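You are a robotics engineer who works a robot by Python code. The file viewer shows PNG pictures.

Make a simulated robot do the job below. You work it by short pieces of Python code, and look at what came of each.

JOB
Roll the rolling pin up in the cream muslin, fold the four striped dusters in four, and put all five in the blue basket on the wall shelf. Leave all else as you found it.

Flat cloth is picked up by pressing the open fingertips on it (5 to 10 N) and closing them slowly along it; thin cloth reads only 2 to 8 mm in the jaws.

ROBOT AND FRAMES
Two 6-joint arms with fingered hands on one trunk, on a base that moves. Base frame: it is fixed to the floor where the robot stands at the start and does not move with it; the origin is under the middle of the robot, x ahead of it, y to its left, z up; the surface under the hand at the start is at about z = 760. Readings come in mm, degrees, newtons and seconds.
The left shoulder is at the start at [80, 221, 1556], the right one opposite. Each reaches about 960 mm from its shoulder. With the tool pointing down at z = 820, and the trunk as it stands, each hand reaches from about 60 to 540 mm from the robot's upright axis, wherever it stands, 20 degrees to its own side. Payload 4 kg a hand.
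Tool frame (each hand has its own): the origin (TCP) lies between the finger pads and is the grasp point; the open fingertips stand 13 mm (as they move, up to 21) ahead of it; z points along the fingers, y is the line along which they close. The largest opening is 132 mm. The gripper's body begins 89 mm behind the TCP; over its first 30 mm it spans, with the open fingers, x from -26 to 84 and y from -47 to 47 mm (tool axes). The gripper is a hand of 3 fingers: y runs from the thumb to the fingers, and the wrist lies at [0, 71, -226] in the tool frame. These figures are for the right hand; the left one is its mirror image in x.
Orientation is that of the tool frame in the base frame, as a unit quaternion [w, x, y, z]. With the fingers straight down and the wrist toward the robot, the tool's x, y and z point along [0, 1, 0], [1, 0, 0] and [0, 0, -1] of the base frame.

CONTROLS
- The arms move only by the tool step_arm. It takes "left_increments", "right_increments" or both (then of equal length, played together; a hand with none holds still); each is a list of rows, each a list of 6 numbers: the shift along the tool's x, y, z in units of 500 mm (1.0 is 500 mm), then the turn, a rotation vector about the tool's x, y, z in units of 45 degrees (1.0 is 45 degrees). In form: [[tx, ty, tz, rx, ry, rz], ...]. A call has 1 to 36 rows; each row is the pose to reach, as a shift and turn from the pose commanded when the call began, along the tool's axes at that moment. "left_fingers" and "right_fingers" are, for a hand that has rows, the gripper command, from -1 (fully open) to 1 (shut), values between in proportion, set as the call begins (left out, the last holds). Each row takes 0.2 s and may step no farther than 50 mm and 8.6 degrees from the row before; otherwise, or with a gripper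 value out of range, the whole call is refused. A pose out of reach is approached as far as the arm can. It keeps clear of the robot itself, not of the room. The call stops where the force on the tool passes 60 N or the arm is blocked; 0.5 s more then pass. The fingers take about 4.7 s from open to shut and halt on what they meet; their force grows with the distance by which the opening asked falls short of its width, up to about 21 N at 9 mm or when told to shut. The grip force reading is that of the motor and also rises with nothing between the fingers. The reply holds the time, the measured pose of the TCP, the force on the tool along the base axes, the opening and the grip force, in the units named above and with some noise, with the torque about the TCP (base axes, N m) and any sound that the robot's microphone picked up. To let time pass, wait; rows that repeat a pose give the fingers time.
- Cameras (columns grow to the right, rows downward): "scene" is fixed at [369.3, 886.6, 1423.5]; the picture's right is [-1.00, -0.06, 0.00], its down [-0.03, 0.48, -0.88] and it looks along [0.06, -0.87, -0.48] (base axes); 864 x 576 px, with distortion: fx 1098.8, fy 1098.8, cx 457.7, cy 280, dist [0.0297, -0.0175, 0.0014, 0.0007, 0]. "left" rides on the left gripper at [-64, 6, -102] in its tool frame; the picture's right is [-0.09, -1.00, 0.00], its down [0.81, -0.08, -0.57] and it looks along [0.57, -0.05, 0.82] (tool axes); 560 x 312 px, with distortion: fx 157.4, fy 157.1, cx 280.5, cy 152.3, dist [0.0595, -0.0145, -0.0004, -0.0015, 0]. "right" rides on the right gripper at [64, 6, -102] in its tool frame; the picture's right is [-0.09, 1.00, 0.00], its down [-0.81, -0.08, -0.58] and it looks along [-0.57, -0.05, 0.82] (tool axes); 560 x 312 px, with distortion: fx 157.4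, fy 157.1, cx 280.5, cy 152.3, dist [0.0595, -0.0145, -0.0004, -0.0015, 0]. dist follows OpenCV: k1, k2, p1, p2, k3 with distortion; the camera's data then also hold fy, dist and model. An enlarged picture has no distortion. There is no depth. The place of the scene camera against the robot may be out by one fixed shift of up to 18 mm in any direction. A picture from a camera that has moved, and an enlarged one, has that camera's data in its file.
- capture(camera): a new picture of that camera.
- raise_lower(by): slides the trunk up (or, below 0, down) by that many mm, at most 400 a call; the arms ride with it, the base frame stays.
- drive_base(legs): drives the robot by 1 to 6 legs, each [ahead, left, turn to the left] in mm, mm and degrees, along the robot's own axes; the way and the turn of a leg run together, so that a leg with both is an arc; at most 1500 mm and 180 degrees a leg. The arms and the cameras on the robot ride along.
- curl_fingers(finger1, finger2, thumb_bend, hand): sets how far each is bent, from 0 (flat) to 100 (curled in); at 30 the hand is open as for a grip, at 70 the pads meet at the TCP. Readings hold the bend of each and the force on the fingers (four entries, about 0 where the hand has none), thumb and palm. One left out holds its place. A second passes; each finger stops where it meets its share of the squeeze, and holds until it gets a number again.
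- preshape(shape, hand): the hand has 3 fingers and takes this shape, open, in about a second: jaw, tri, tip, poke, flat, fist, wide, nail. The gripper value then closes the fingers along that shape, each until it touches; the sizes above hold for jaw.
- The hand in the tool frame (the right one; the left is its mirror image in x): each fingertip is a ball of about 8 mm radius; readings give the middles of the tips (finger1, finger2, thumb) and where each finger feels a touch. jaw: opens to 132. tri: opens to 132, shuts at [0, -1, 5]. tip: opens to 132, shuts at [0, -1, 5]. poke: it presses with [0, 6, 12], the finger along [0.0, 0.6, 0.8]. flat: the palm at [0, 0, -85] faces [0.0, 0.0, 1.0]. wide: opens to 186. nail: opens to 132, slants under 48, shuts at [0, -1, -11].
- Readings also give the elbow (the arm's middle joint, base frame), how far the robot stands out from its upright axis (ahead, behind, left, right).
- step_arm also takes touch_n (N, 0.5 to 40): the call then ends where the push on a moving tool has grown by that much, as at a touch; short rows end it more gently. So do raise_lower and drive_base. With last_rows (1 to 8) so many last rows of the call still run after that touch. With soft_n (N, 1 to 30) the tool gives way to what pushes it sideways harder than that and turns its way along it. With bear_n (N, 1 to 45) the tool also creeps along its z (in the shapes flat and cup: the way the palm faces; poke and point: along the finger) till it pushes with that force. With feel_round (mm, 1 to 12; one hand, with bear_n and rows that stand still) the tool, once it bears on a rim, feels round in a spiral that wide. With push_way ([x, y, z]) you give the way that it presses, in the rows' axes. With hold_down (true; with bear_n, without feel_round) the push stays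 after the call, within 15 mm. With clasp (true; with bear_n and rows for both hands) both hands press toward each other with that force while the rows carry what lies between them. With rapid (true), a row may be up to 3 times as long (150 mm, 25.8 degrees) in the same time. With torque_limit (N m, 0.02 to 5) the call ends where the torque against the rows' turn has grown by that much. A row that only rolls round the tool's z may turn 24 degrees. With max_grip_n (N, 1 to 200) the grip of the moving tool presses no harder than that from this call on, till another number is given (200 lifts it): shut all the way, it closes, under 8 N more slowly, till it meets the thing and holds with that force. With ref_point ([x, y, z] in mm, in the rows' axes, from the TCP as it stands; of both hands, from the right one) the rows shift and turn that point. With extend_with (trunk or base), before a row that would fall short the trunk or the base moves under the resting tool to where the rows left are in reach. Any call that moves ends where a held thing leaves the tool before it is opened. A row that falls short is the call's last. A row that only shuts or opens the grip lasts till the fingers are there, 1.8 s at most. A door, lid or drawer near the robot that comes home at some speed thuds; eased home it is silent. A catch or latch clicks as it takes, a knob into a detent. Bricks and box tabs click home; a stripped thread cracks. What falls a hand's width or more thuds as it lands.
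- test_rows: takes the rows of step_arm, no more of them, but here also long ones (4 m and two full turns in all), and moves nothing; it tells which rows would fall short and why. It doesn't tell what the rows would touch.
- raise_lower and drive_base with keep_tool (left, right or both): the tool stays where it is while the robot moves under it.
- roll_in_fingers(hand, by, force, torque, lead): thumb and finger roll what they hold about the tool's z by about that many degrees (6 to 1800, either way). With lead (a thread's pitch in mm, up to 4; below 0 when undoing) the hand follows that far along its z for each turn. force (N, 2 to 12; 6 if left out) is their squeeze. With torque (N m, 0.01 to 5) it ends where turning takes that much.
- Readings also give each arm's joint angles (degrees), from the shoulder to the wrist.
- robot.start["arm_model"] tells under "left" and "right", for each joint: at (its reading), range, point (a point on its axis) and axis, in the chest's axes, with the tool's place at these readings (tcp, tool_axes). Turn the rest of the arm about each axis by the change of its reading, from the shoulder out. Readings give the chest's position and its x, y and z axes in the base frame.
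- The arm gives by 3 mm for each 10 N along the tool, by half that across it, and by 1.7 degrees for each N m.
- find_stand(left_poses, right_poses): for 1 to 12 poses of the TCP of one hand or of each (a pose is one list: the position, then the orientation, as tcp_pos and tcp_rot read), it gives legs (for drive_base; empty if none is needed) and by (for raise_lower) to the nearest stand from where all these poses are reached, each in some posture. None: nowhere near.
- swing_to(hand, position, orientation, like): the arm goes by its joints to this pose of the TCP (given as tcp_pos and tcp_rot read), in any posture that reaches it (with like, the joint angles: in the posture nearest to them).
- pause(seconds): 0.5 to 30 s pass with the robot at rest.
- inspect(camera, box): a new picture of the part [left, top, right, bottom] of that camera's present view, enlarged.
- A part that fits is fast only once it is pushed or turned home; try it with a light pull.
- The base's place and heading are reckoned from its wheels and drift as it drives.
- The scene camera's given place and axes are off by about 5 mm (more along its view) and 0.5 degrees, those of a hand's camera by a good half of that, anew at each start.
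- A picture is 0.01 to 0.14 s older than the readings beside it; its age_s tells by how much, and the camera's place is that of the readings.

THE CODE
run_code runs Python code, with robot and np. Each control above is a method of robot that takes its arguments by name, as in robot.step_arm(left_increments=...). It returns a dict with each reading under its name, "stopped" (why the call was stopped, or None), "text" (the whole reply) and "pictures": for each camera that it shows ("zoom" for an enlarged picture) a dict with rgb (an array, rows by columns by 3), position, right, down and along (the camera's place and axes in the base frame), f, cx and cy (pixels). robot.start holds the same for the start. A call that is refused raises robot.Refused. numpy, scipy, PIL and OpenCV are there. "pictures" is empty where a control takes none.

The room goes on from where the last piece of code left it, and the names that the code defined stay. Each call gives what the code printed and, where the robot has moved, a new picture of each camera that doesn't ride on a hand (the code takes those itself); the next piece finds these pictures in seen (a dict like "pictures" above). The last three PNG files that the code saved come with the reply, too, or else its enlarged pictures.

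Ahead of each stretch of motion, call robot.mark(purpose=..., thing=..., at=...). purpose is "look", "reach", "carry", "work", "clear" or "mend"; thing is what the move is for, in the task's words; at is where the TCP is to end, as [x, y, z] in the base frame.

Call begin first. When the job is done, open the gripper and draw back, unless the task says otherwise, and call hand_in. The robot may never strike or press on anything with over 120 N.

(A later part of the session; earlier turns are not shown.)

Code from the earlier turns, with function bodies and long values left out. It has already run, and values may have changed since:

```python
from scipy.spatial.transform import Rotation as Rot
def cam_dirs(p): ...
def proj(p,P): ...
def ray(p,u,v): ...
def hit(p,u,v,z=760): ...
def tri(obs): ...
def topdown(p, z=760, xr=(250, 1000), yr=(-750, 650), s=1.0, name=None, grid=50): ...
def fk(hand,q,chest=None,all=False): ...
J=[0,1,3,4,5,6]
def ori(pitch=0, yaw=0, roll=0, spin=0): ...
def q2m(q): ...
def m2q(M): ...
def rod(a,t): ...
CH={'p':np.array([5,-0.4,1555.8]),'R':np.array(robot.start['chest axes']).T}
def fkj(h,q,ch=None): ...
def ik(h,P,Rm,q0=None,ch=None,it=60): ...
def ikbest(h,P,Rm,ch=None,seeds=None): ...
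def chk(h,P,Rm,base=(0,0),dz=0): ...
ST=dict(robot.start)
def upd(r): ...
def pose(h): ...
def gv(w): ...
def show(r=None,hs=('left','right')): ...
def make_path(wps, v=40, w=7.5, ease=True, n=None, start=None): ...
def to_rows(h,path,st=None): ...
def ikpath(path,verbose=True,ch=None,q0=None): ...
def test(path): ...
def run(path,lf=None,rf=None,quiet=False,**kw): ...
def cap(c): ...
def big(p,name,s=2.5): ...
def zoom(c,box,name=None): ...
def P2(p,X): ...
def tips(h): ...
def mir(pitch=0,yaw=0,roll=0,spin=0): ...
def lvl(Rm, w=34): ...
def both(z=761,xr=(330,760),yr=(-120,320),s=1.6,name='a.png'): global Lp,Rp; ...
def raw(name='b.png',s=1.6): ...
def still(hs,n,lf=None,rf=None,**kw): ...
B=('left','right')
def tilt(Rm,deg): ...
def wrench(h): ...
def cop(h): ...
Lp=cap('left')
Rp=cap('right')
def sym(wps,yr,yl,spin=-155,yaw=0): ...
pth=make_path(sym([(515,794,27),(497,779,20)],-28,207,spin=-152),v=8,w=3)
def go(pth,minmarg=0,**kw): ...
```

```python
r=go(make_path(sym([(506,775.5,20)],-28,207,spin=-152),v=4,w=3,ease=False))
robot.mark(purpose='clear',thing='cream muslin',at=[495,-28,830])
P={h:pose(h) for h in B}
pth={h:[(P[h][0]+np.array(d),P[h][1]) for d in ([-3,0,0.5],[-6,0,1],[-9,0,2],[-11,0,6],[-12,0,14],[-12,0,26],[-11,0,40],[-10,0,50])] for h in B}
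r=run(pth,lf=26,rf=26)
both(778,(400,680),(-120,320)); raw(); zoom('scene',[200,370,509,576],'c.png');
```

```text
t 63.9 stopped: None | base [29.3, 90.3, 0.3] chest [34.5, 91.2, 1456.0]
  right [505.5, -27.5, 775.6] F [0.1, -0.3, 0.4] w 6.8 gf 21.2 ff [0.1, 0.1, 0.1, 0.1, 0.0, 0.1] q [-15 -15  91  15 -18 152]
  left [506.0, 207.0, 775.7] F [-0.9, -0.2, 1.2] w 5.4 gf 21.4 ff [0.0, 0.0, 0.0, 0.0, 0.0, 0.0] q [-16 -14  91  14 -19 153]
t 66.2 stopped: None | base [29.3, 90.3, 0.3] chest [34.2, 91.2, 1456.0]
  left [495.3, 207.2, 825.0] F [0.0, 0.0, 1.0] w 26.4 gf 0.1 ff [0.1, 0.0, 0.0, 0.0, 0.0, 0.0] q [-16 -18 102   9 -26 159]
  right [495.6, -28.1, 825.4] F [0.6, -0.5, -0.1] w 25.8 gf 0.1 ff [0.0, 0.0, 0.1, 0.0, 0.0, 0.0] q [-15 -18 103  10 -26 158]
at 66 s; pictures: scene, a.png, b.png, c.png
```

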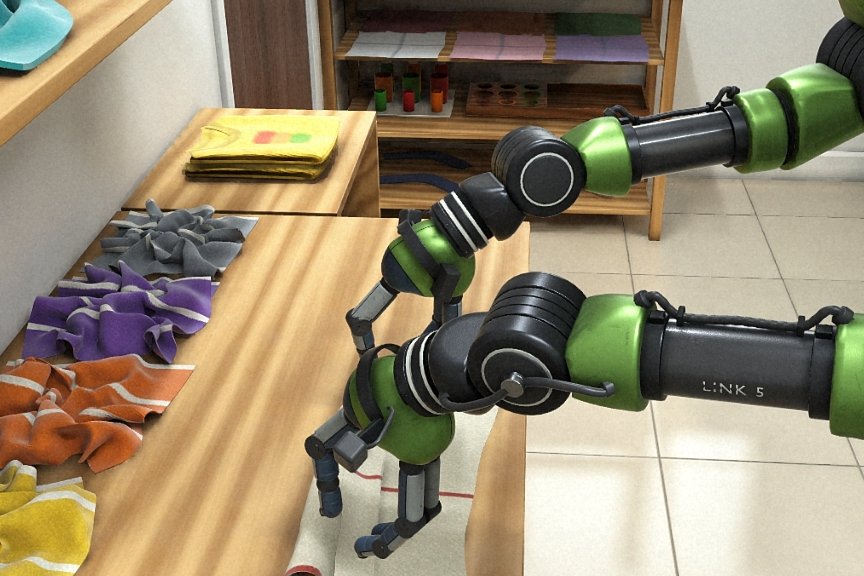

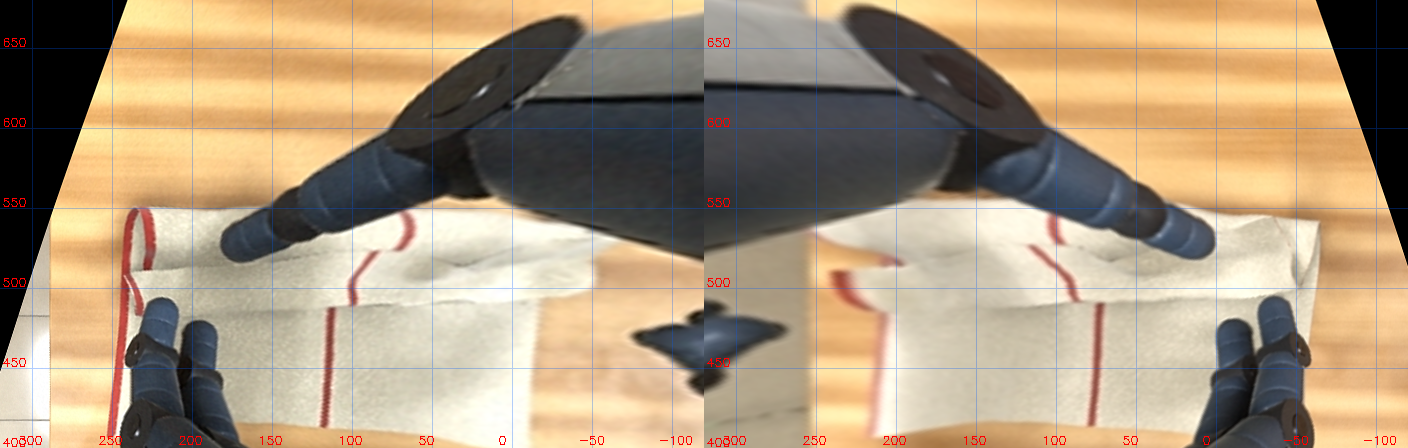

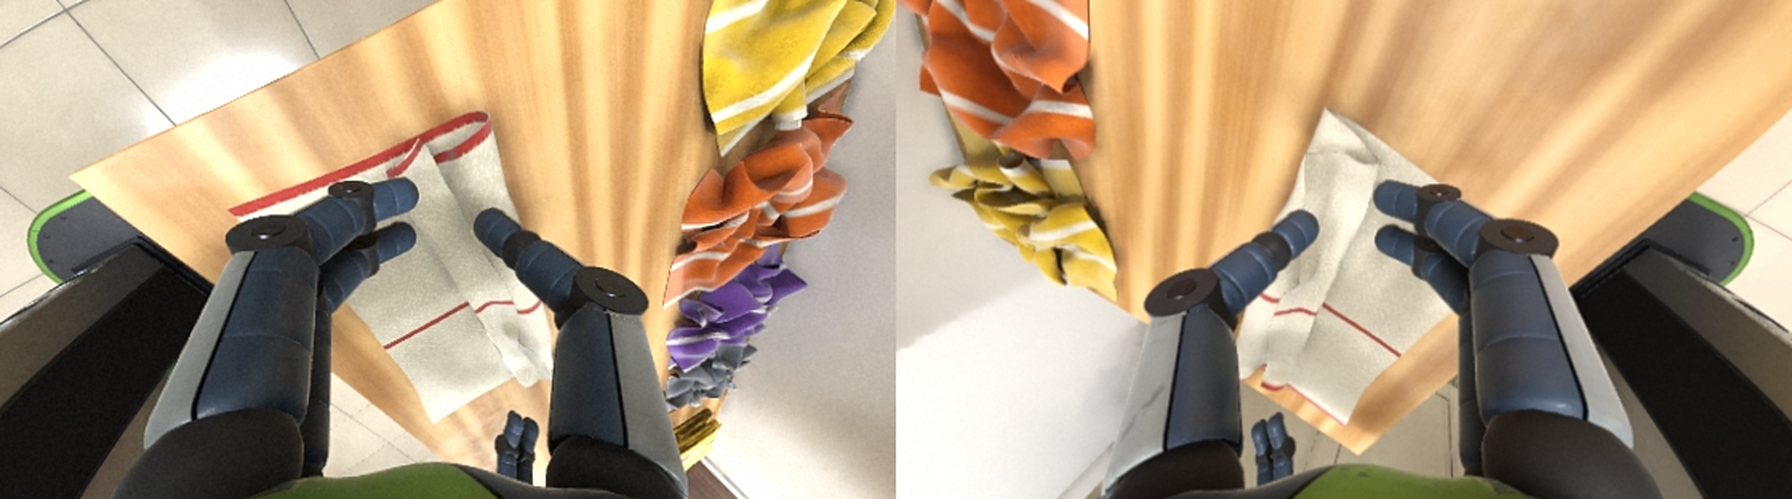

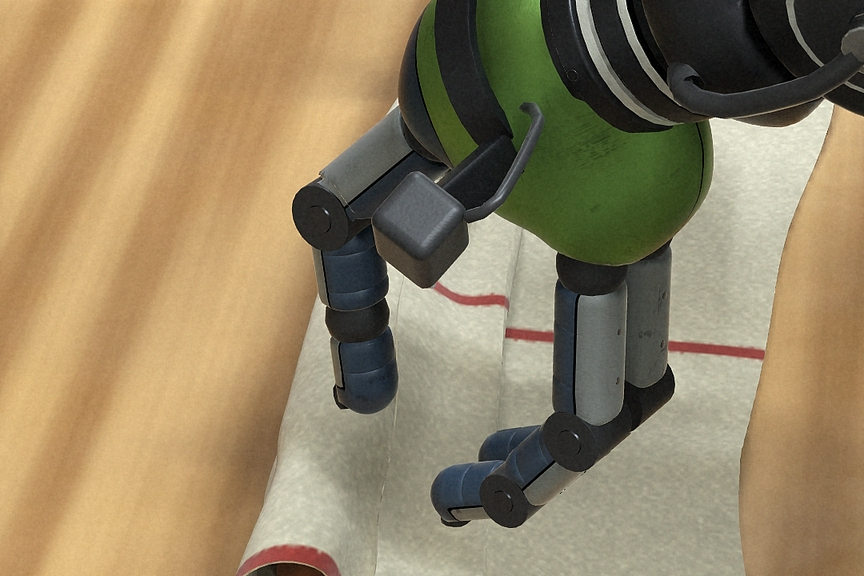

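```python
za=zoom('left',[220,50,380,160],'a.png'); zb=zoom('right',[220,150,360,270],'b.png'); zc=zoom('left',[250,160,380,280],'c.png')
print(za['rgb'].shape,zb['rgb'].shape)
```

```text
(312, 560, 3) (312, 560, 3)
at 66 s; pictures: a.png, b.png, c.png
```

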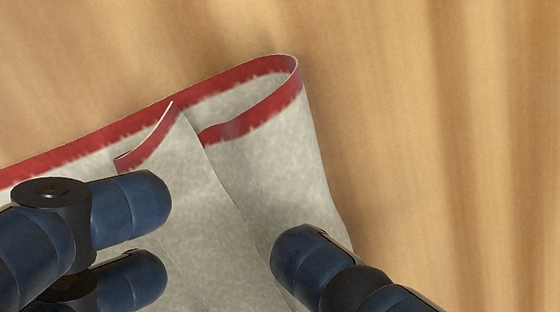

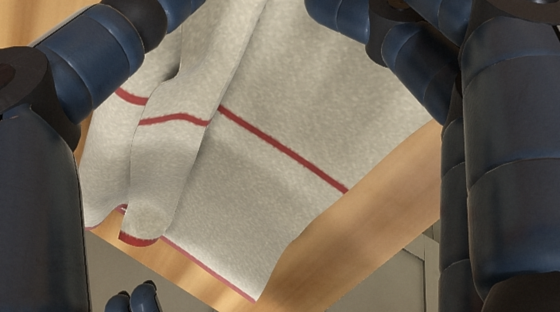

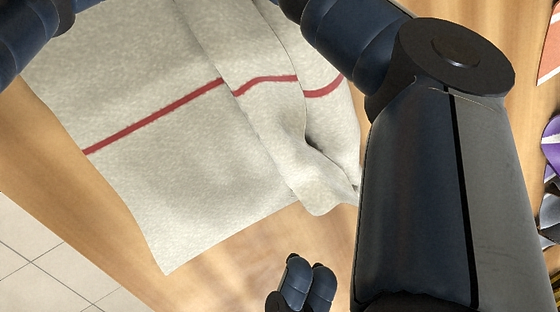

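```python
YC=89
Rr={'right':ori(82,18,0,-20),'left':ori(82,-18,0,20)}
def tp(h,x,z,dy=70): return [x,YC+(dy if h=='left' else -dy),z]
mid=mir(45,5,0,-85)
p1=make_path({h:[(tp(h,520,860,125),mid[h]),(tp(h,590,850),Rr[h])] for h in B},v=30)
q=ikpath(p1); print(robot.test_rows(**{h+'_increments':to_rows(h,l) for h,l in p1.items()})['text'])
rows={h+'_increments':to_rows(h,[p1[h][len(p1[h])//2],p1[h][-1],(np.array(tp(h,595,828)),Rr[h]),(np.array(tp(h,450,840)),Rr[h]),(np.array(tp(h,400,845)),Rr[h])]) for h in B}
print(robot.test_rows(**rows)['text'])
print(ikbest('right',tp('right',400,845),Rr['right'],CH))
```

```text
left rows 23 min margin 19 at 0 max err 0.0 max dq 14 q_end [-13 -10  83  30 -34 -14] wrist end [394. 248. 947.] wrist xmax [394. 248. 947.]
right rows 23 min margin 20 at 0 max err 0.0 max dq 14 q_end [-12 -10  83  31 -35 -15] wrist end [394. -70. 947.] wrist xmax [394. -70. 947.]
every row is in reach
left fingertips at the last pose, as now bent (base frame): [[597.0, 152.0, 874.0], [604.0, 174.0, 865.0], [589.0, 151.0, 829.0]]
right fingertips at the last pose, as now bent (base frame): [[598.0, 26.0, 873.0], [603.0, 4.0, 865.0], [589.0, 27.0, 829.0]]
every row is in reach
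left fingertips at the last pose, as now bent (base frame): [[407.0, 152.0, 868.0], [414.0, 173.0, 860.0], [399.0, 151.0, 823.0]]
right fingertips at the last pose, as now bent (base frame): [[408.0, 26.0, 868.0], [413.0, 4.0, 860.0], [399.0, 26.0, 824.0]]
(array([-32.28589886, -34.49906385,   0.        ,  98.54647557,
         7.9284588 , -19.17339438,  18.54846529]), 0.009366591376685895, np.float64(31.50093614928673))
at 66 s; pictures: scene
```

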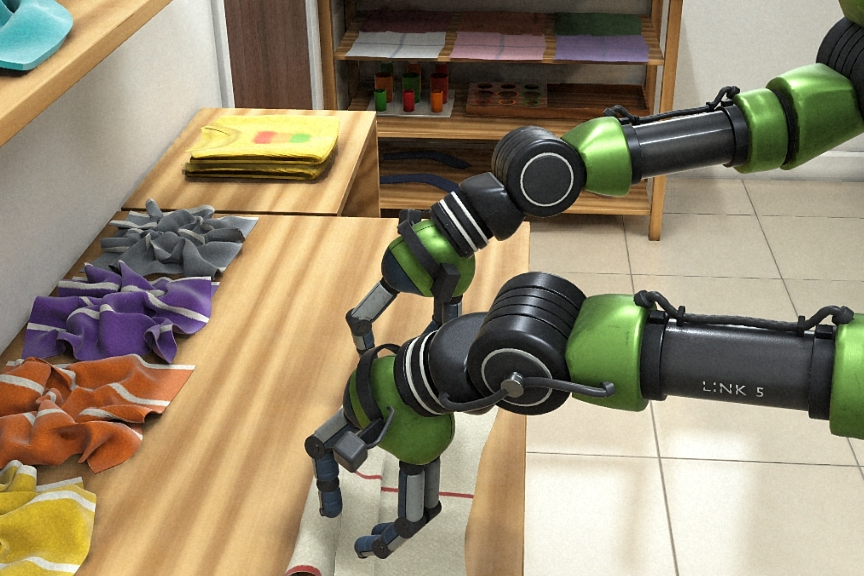

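```python
robot.mark(purpose='reach',thing='rolling pin in the muslin',at=[597,19,855])
for h in B: r=upd(robot.preshape(shape='flat',hand=h))
print(ST['left_fingertips'],ST['right_fingertips'],ST['right_bend'],ST['right_gripper_width'])
p1=make_path({h:[(tp(h,520,872,125),mid[h]),(tp(h,597,858),Rr[h])] for h in B},v=30)
r=go(p1)
for h in B: print(np.round(tips(h),1))
both(795,(400,680),(-120,320)); raw(); zoom('scene',[200,370,509,576],'c.png');
```

```text
[[-11.4, 22.9, 16.5], [11.3, 22.4, 16.2], [-0.2, 18.1, 2.4]] [[11.8, 23.2, 15.4], [-11.5, 23.1, 15.9], [-0.5, 21.4, 1.8]] [57.0, 57.0, 1.0] 0.0
t 73.3 stopped: None | base [29.3, 90.3, 0.3] chest [34.6, 91.2, 1456.0]
  left [597.1, 159.3, 857.9] F [0.1, -0.2, 2.2] w 0.0 gf 0.1 ff [0.0, 0.0, 0.0, 0.1, 0.1, 0.0] q [-13 -10  85  29 -36 -13]
  right [597.1, 19.5, 857.9] F [0.1, -1.0, 2.2] w 0.0 gf 0.0 ff [0.0, 0.0, 0.1, 0.0, 0.1, 0.1] q [-12 -10  85  30 -37 -14]
[[614.  149.8 879.7]
 [619.6 172.  872.9]
 [601.4 166.5 878.5]]
[[614.1  29.9 877. ]
 [619.2   7.8 869.2]
 [600.3  14.2 872.9]]
at 73 s; pictures: scene, a.png, b.png, c.png
```

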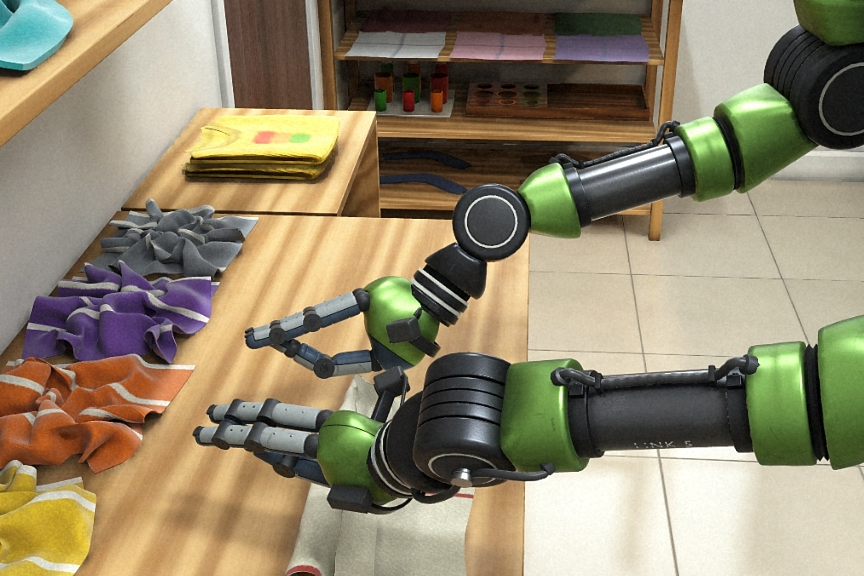

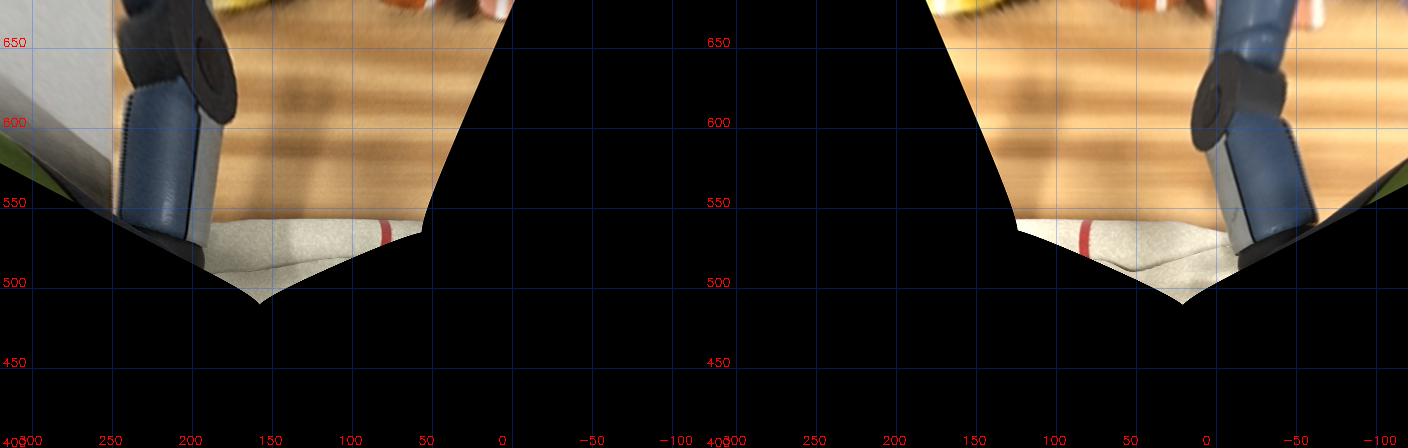

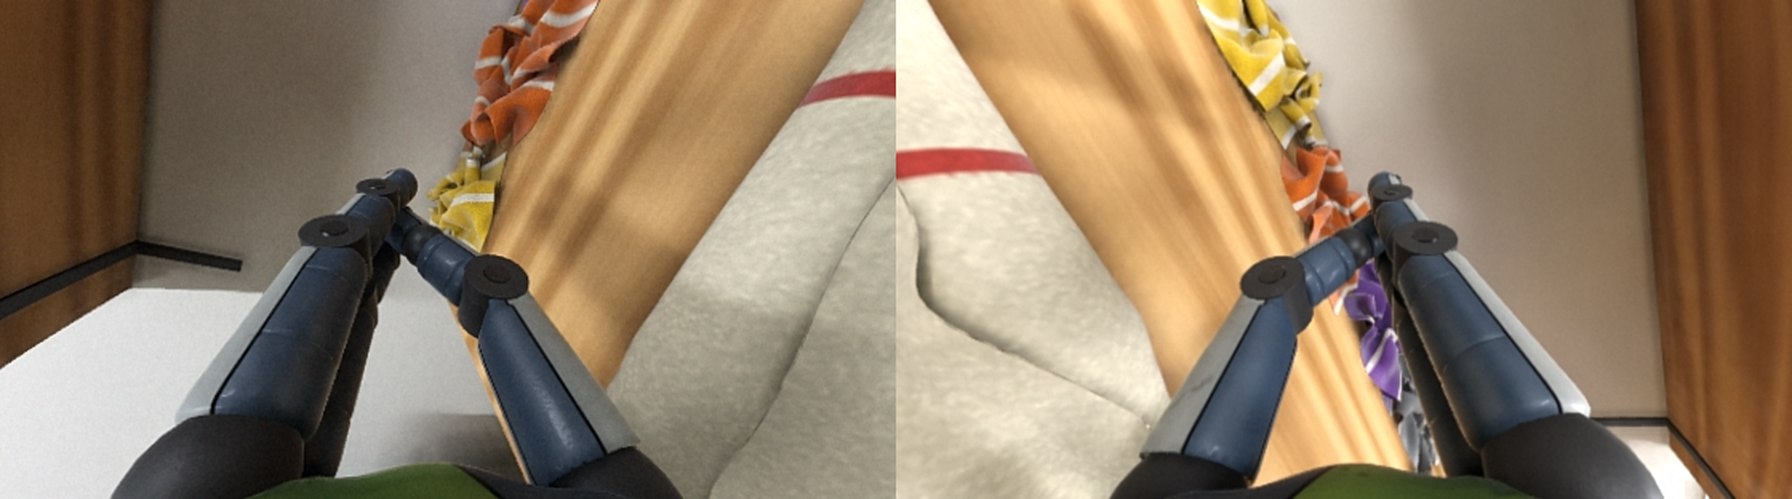

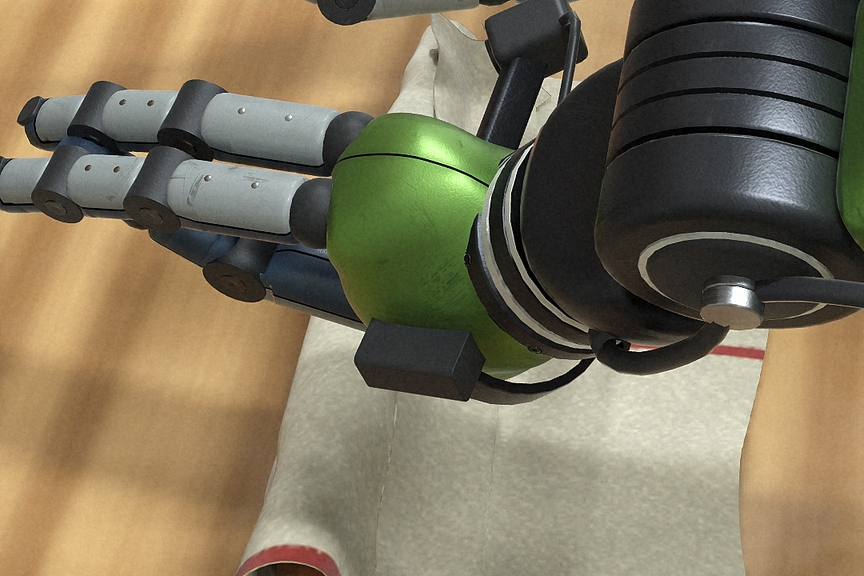

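```python
def intool(h,p,u,v,x):
    P,Rm=pose(h); o=Rm.T@(p['position']-P); w=Rm.T@ray(p,u,v); return np.round(o+w*(x-o[0])/w[0],1)
zr=zoom('right',[150,100,400,312],'a.png'); big(Rp,'b.png')
print('knuckle',[intool('right',Rp,236.9,169.4,x) for x in (11,13,15)])
print('distal',intool('right',Rp,288.7,152,0))
print('finger knuckle',[intool('right',Rp,(1428-896)/1.6,238/1.6,x) for x in (22,24)])
for u,v in ((1142,452),(1242,292),(1268,484),(1296,340)): print('prox edge',intool('right',Rp,(u-896)/1.6,v/1.6,0))
print(intool('left',Lp,500/1.6,270/1.6,-13),intool('left',Lp,418/1.6,243/1.6,0))
for u,v in ((638,440),(527,293),(527,484),(480,340)): print('L prox edge',intool('left',Lp,u/1.6,v/1.6,0))
```

```text
knuckle [array([ 11. , -21.7, -38.5]), array([ 13. , -20.7, -40.8]), array([ 15. , -19.6, -43.2])]
distal [  0.    6.5 -10.4]
finger knuckle [array([ 22. ,  26.9, -41.6]), array([ 24. ,  25.9, -44.5])]
prox edge [  0.  -42.9 -81.8]
prox edge [  0.  -37.4 -35.9]
prox edge [  0.  -14.1 -87.9]
prox edge [  0.  -13.8 -57.5]
[-13.  -15.5 -41.5] [ -0.   12.8 -11.9]
L prox edge [  0.  -41.8 -79.4]
L prox edge [  0.  -28.7 -37.6]
L prox edge [  0.  -15.4 -87.2]
L prox edge [  0.   -9.6 -57.7]
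at 73 s; pictures: a.png, b.png
```

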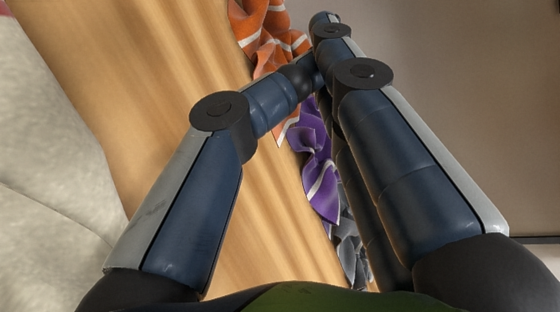

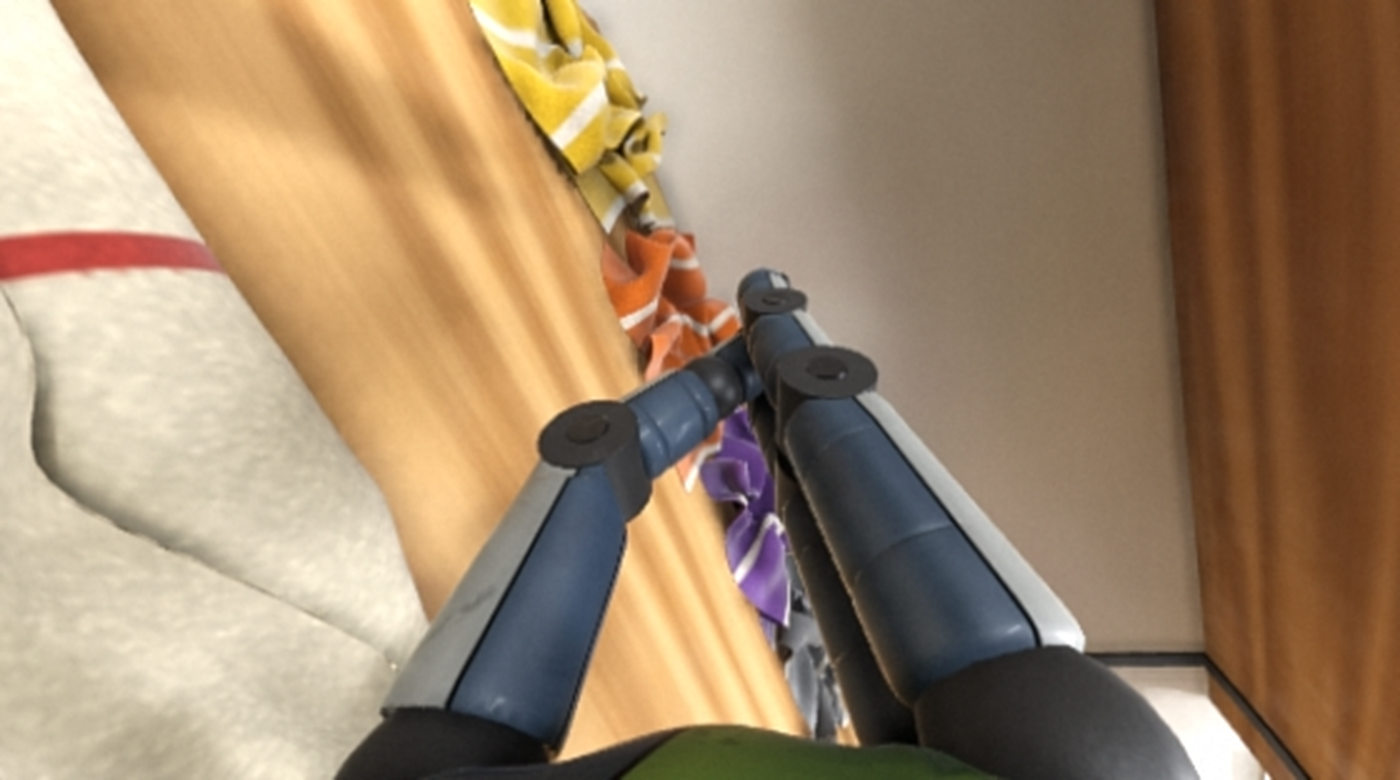

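```python
print(ST['left_fingertips'],ST['right_fingertips'],ST['left_bend'],ST['right_bend'])
# shelf underside meets the wall (x=940)
def hitx(p,u,v,x):
    w=ray(p,u,v); o=p['position']; return np.round(o+w*(x-o[0])/w[0],1)
for u,v in ((1157,20),(1185,400),(1203,650)): print('R',hitx(Rp,u/2.5,v/2.5,941))
for u,v in ((152,20),(138,240),(133,287)): print('L',hitx(Lp,u/1.6,v/1.6,941))
print(hitx(Rp,1350/2.5,740/2.5,941))
```

```text
[[-11.8, 21.5, 15.8], [12.1, 22.7, 15.2], [0.7, 22.2, -1.1]] [[11.8, 18.8, 16.4], [-12.1, 19.1, 15.6], [-0.4, 16.2, -0.8]] [57.0, 56.0, 70.0] [57.0, 57.0, 70.0]
R [ 941.    80.1 1158.8]
R [ 941.  -235.9 1158.9]
R [ 941. -554. 1155.]
L [ 941.   105.4 1160.6]
L [ 941.   386.  1160.1]
L [ 941.   464.5 1161.2]
[ 941.  -710.4 1284.1]
at 73 s; pictures: none, as the robot has not moved
```

```python
CAM={'right':np.array([[0,-30,-94],[0,-20,-41],[0,16,-1]],float),'left':np.array([[0,-30,-94],[0,-17,-41],[0,22,-1]],float)}
def Ry(t): return Rot.from_euler('y',t,degrees=True).as_matrix()
def campose(h,s,xp,zp=779,r=18,al=5,dy=70):
    C=CAM[h]@Rr[h].T; c=C[:,[0,2]]
    L1=np.linalg.norm(c[1]-c[0]);L2=np.linalg.norm(c[2]-c[1])
    a1=np.degrees(np.arctan2(*(c[1]-c[0])[::-1]));a2=np.degrees(np.arctan2(*(c[2]-c[1])[::-1]))
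    rad=np.interp(s,[0,L1,L1+L2],[12.5,12,9.5]); arc=12*np.radians(a2-a1)
    if s<L1: Q=C[0]+(C[1]-C[0])*s/L1
    elif s<L1+arc: Q=C[1]
    else: Q=C[1]+(C[2]-C[1])*(s-L1-arc)/L2
    # slope of the rail at the contact; the hand's pitch is eased over a longer stretch than the knuckle
    sl=np.interp(s,[L1,L1+arc],[a1,a2]); th=np.interp(s,[L1-14,L1+arc+14],[a1,a2])+al
    ang=np.radians(th-sl)
    cen=np.array([xp+(r+rad)*np.sin(ang),0,zp+(r+rad)*np.cos(ang)])
    P=cen-Ry(th)@Q; P[1]=YC+(dy if h=='left' else -dy)
    return P,Ry(th)@Rr[h],th,(P+Ry(th)@Q)[1]
for s in range(12,125,12): 
    o=campose('right',s,533-(s-12)); b=ikbest('right',o[0],o[1],CH); print(s,np.round(o[0]),round(o[2]),round(o[3]),np.round(b[0][J]),np.round(campose('left',s,533-(s-12))[0]))
```

```text
12 [620.  19. 813.] 7 2 [-10.  -3.  74.  31. -40. -14.] [620. 159. 808.]
24 [596.  19. 814.] 7 5 [-11.  -6.  78.  30. -40. -13.] [596. 159. 809.]
36 [572.  19. 815.] 7 8 [-12. -10.  81.  29. -39. -11.] [572. 159. 810.]
48 [553.  19. 808.] 15 11 [-12. -11.  86.  26. -50.  -5.] [552. 159. 804.]
60 [525.  19. 801.] 26 12 [-12. -12.  90.  24. -62.   2.] [523. 159. 798.]
72 [504.  19. 794.] 36 13 [-11. -11.  92.  25. -74.   7.] [502. 159. 791.]
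84 [480.  19. 794.] 36 13 [-12. -14.  95.  25. -74.   7.] [478. 159. 791.]
96 [456.  19. 795.] 36 14 [-13. -18.  97.  25. -72.   8.] [454. 159. 792.]
108 [432.  19. 796.] 36 14 [-15. -21. 100.  24. -71.   9.] [430. 159. 792.]
120 [408.  19. 797.] 36 14 [-17. -25. 102.  24. -70.  11.] [406. 159. 793.]
at 73 s; pictures: none, as the robot has not moved
```

```python
DY=57; XP0=533; S0_=18
o={h:campose(h,S0_,XP0,dy=DY) for h in B}
r=go(make_path({h:[(o[h][0]+[0,0,7],o[h][1])] for h in B},v=14,w=4))
def pushway(h='right'):
    d=pose(h)[1].T@np.array([0,0,-1.]); d[0]=0; return [float(x) for x in d/np.linalg.norm(d)]
print(pushway(),pushway('left'))
robot.mark(purpose='work',thing='rolling pin in the muslin',at=[400,32,797])
r=still(B,4,bear_n=5,push_way=pushway())
for h in B: print(h,np.round(pose(h)[0]-o[h][0],1),ST[h+'_fingertips'],r.get(h+'_touch'))
Lp=cap('left');Rp=cap('right'); raw(); zoom('scene',[200,370,509,576],'c.png');
```

```text
t 75.2 stopped: None | base [29.3, 90.3, 0.3] chest [35.1, 91.2, 1456.0]
  left [614.8, 145.8, 815.7] F [-0.4, -0.3, 2.7] w 0.0 gf 0.0 ff [0.0, 0.0, 0.0, 0.1, 0.0, 0.1] q [-14  -3  77  27 -43  -6]
  right [614.2, 32.0, 820.4] F [0.6, -1.0, 2.1] w 0.0 gf 0.1 ff [0.0, 0.1, 0.0, 0.1, 0.1, 0.1] q [-13  -4  77  28 -40  -9]
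[0.0, -0.9631472502148373, 0.26897467242028156] [0.0, -0.94544088352926, 0.325793701215067]
t 76.6 stopped: None | base [29.3, 90.3, 0.3] chest [35.1, 91.2, 1456.0]
  left [614.6, 144.8, 814.3] F [-0.3, -0.3, 2.8] w 0.0 gf 0.1 ff [0.0, 0.1, 0.1, 0.1, 0.0, 0.1] q [-14  -3  76  27 -43  -6]
  right [613.8, 32.6, 818.2] F [0.7, -1.0, 2.2] w 0.0 gf 0.1 ff [0.0, 0.0, 0.0, 0.1, 0.1, 0.0] q [-13  -4  77  28 -39  -9]
left [ 0.3 -1.2  5.6] [[-11.6, 20.7, 14.3], [11.6, 25.5, 17.2], [-0.2, 21.6, -0.8]] None
right [-0.4  0.6  4.5] [[10.7, 20.6, 16.4], [-12.3, 19.5, 16.0], [-0.3, 17.1, -0.2]] None
at 77 s; pictures: scene, b.png, c.png
```

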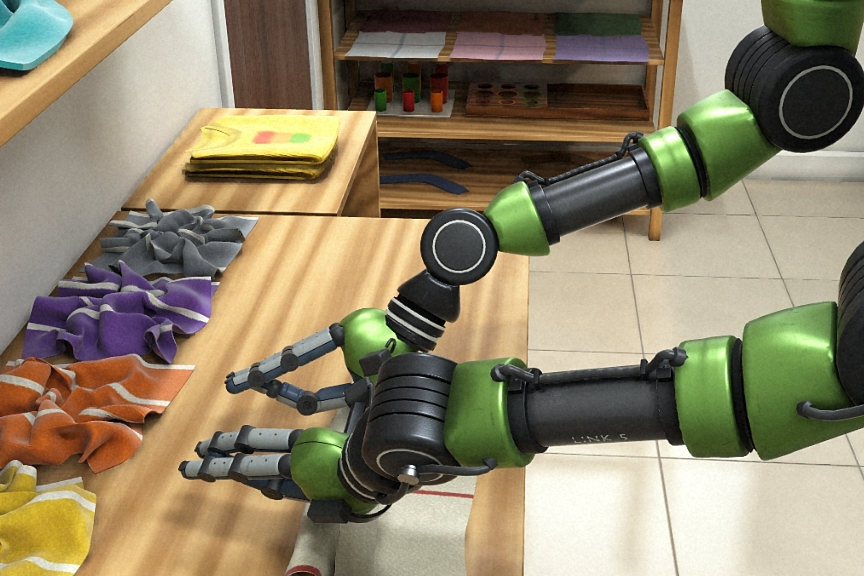

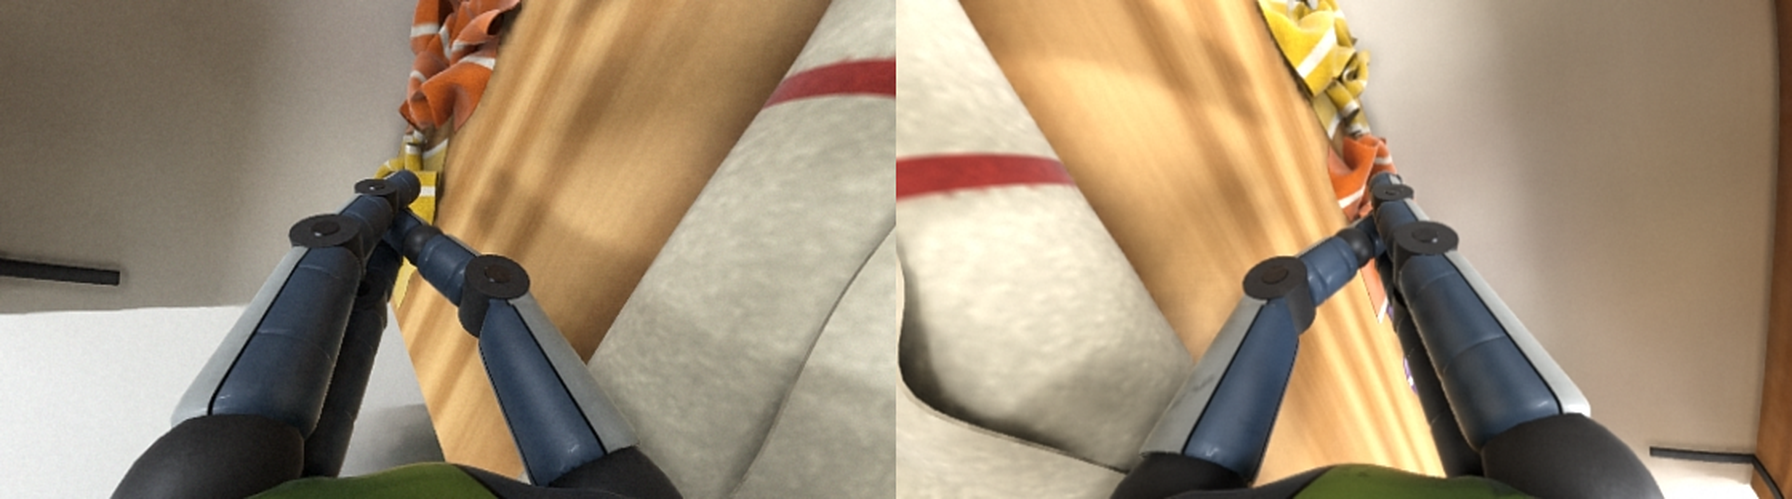

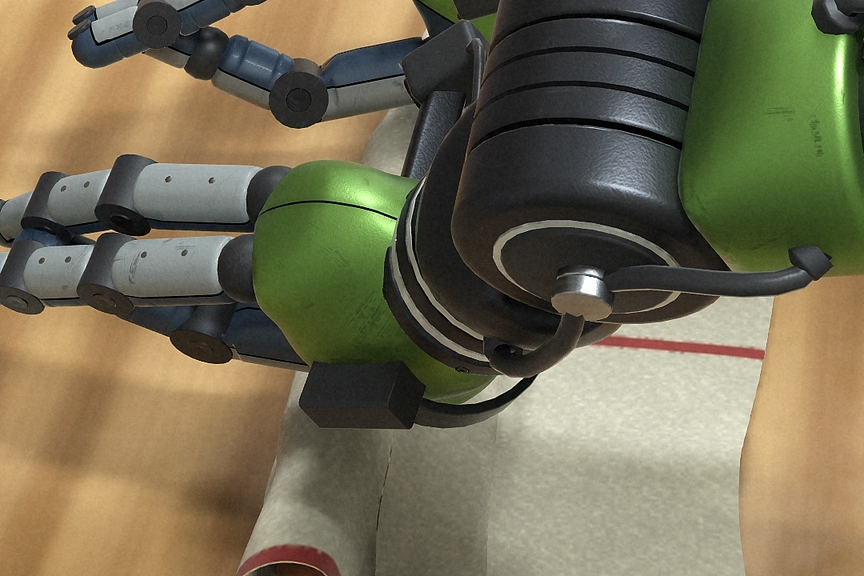

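```python
r=still(B,6,bear_n=8.5,push_way=pushway())
for h in B: print(h,np.round(pose(h)[0]-o[h][0],1),ST[h+'_fingertips'],r.get(h+'_touch'),r.get(h+'_mean force'))
Lp=cap('left');Rp=cap('right'); raw(); zoom('scene',[200,370,509,576],'c.png');
```

```text
t 78.5 stopped: None | base [29.3, 90.3, 0.3] chest [35.2, 91.2, 1456.0]
  left [613.8, 142.7, 807.6] F [-0.1, -0.6, 2.3] w 0.0 gf 0.0 ff [0.0, 0.1, 0.0, 0.0, 0.0, 0.0] q [-14  -3  75  27 -42  -7]
  right [613.8, 35.3, 811.9] F [0.5, -1.4, 2.0] w 0.0 gf 0.0 ff [0.0, 0.1, 0.0, 0.0, 0.0, 0.1] q [-13  -4  75  28 -38 -10]
left [-0.5 -3.3 -1.1] [[-11.8, 22.7, 16.1], [12.4, 23.5, 15.5], [-0.4, 19.9, -0.2]] None [-0.2, -0.55, 2.77]
right [-0.4  3.3 -1.8] [[10.7, 20.6, 16.4], [-12.3, 19.5, 16.0], [0.7, 15.5, -0.9]] None [0.59, -1.13, 2.1]
at 78 s; pictures: scene, b.png, c.png
```

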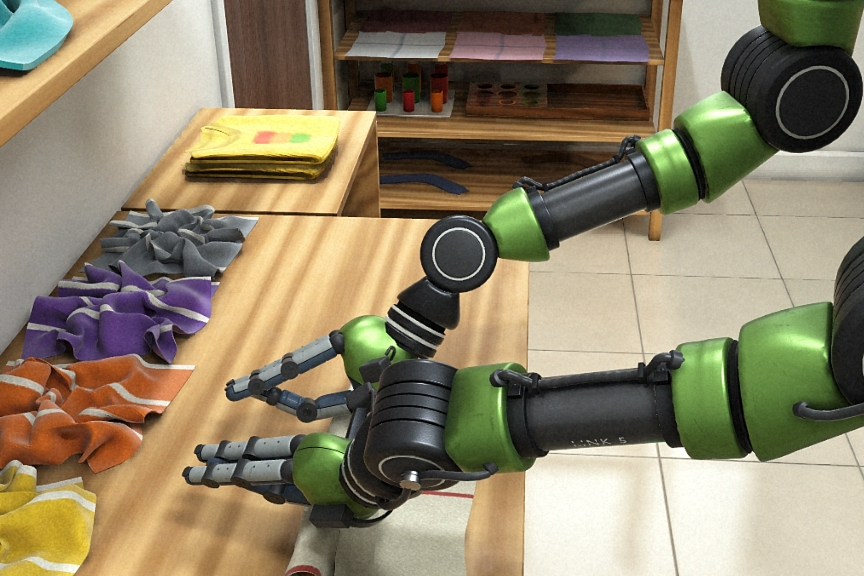

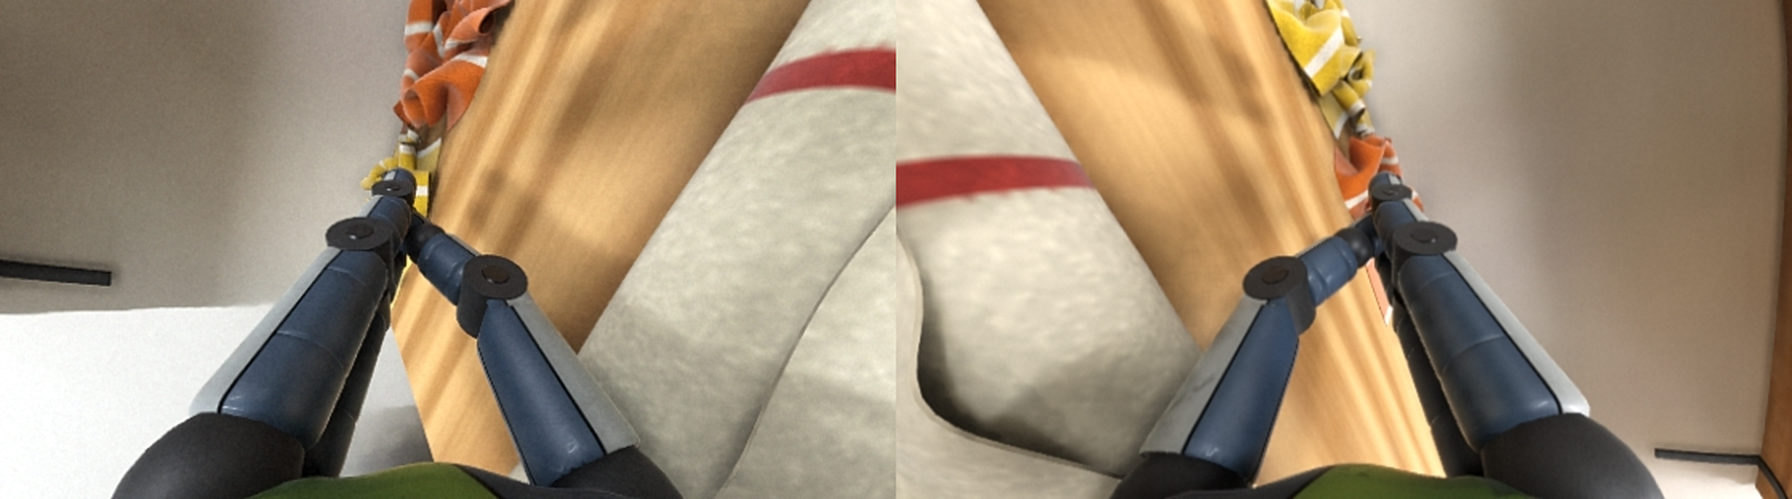

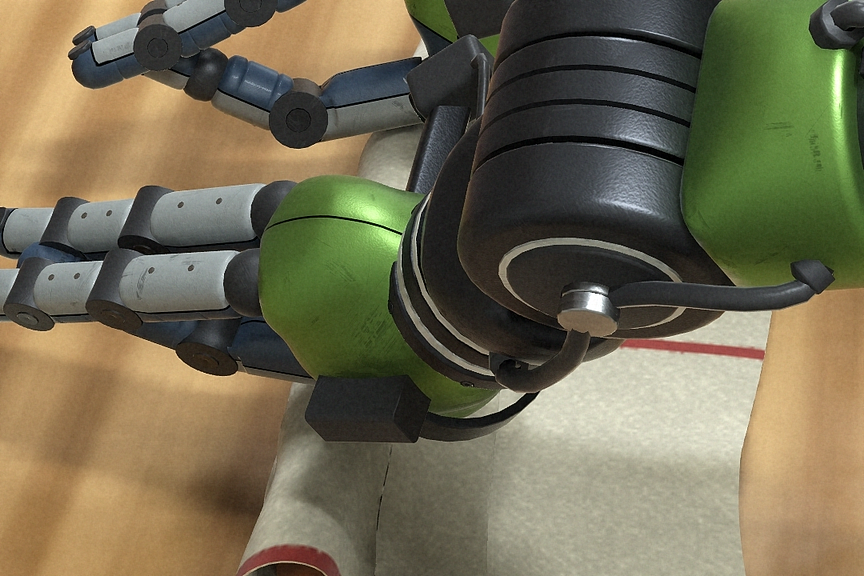

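```python
r=still(B,6,bear_n=9,push_way=pushway())
for h in B: print(h,np.round(pose(h)[0]-o[h][0],1),ST[h+'_fingertips'],r.get(h+'_touch'),r.get(h+'_mean force'),ST[h+'_moment'])
Lp=cap('left');Rp=cap('right'); raw(); zoom('scene',[200,370,509,576],'c.png');
```

```text
t 80.3 stopped: None | base [29.3, 90.3, 0.3] chest [35.1, 91.2, 1456.0]
  left [612.4, 140.1, 800.8] F [-0.7, -0.7, 3.3] w 0.0 gf 0.0 ff [0.0, 0.0, 0.1, 0.2, 0.0, 0.0] q [-15  -2  73  27 -40  -7]
  right [613.2, 37.5, 805.7] F [0.5, -1.7, 2.2] w 0.0 gf 0.1 ff [0.0, 0.1, 0.0, 0.0, 0.0, 0.0] q [-14  -3  73  28 -37 -10]
left [-1.9 -5.9 -7.9] [[-11.8, 24.9, 16.5], [12.6, 26.8, 16.9], [0.0, 24.7, -0.8]] None [-0.23, -0.61, 3.07] [0.18, 0.38, 0.22]
right [-1.   5.5 -8. ] [[11.4, 24.9, 15.5], [-12.3, 24.9, 17.2], [-0.3, 23.1, 0.9]] None [0.51, -1.32, 2.91] [0.08, 0.26, 0.27]
at 81 s; pictures: scene, b.png, c.png
```

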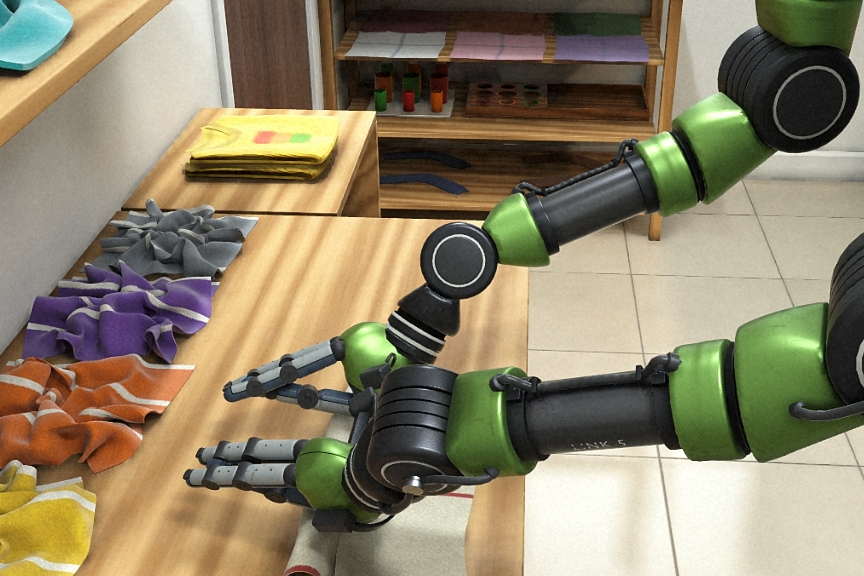

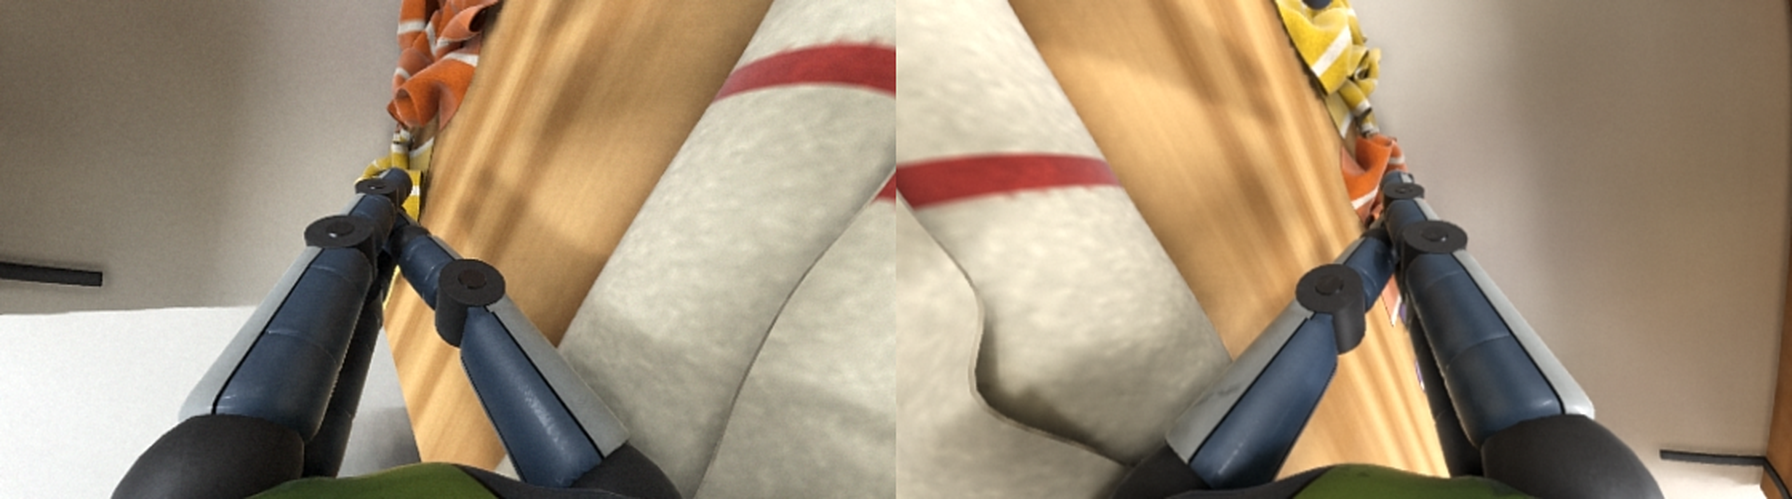

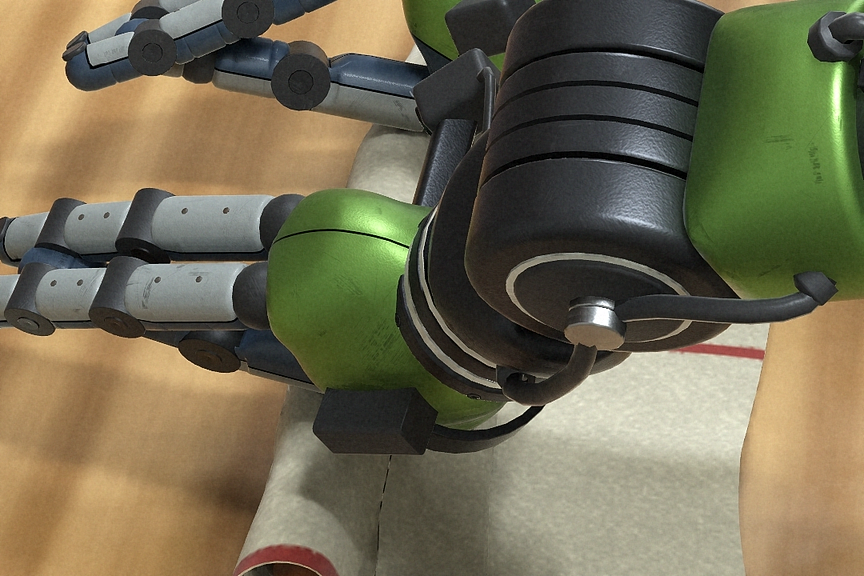

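```python
robot.mark(purpose='mend',thing='rolling pin in the muslin',at=[560,27,835])
Rv=mir(0,0,10,-90)
P={h:pose(h) for h in B}
pth=make_path({h:[(P[h][0]+[-2,6 if h=='left' else -6,28],P[h][1]),(tp(h,560,845,64),Rv[h])] for h in B},v=25)
ikpath(pth)
r=go(pth)
for h in B: r=upd(robot.curl_fingers(finger1=70,finger2=70,thumb_bend=70,hand=h)); print(ST[h+'_fingertips'],ST[h+'_shape'],ST[h+'_bend'])
show(r)
both(780,(380,640),(-120,320)); raw(); zoom('scene',[200,370,509,576],'c.png');
```

```text
left rows 19 min margin 30 at 18 max err 0.1 max dq 8 q_end [ -7  11  78  50 -85  94] wrist end [ 560.  262. 1055.] wrist xmax [ 560.  262. 1055.]
right rows 19 min margin 30 at 18 max err 0.0 max dq 9 q_end [ -6  11  78  50 -85  93] wrist end [ 560.  -84. 1055.] wrist xmax [ 560.  -84. 1055.]
t 85.0 stopped: None | base [29.3, 90.3, 0.3] chest [36.3, 91.1, 1456.0]
  left [560.1, 152.4, 844.6] F [0.3, -0.1, 0.2] w 0.0 gf 0.1 ff [0.0, 0.1, 0.1, 0.0, 0.0, 0.0] q [ -7  10  80  50 -84  94]
  right [560.1, 24.4, 844.8] F [0.1, 0.5, 0.3] w 0.0 gf 0.1 ff [0.0, 0.0, 0.1, 0.0, 0.0, 0.0] q [ -5  10  80  50 -86  94]
[[-12.6, 11.1, 7.1], [12.8, 19.6, 12.2], [-0.2, -9.1, 4.8]] fingers [67.0, 60.0, 70.0]
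[[12.6, 37.5, 16.1], [-12.3, 27.8, 14.0], [0.0, -8.6, 3.9]] fingers [48.0, 55.0, 70.0]
t 87.9 stopped: None | base [29.3, 90.3, 0.3] chest [36.3, 91.2, 1456.0]
  left [560.2, 152.4, 844.6] F [0.8, 0.0, 0.3] w 5.7 gf 0.1 ff [0.0, 0.0, 0.0, 0.1, 0.0, 0.0] q [ -7  10  80  50 -84  94]
  right [560.1, 24.6, 844.8] F [0.6, 0.8, 0.4] w 34.6 gf 0.0 ff [0.0, 0.1, 0.1, 0.1, 0.1, 0.0] q [ -6  10  80  50 -86  94]
at 88 s; pictures: scene, a.png, b.png, c.png
```

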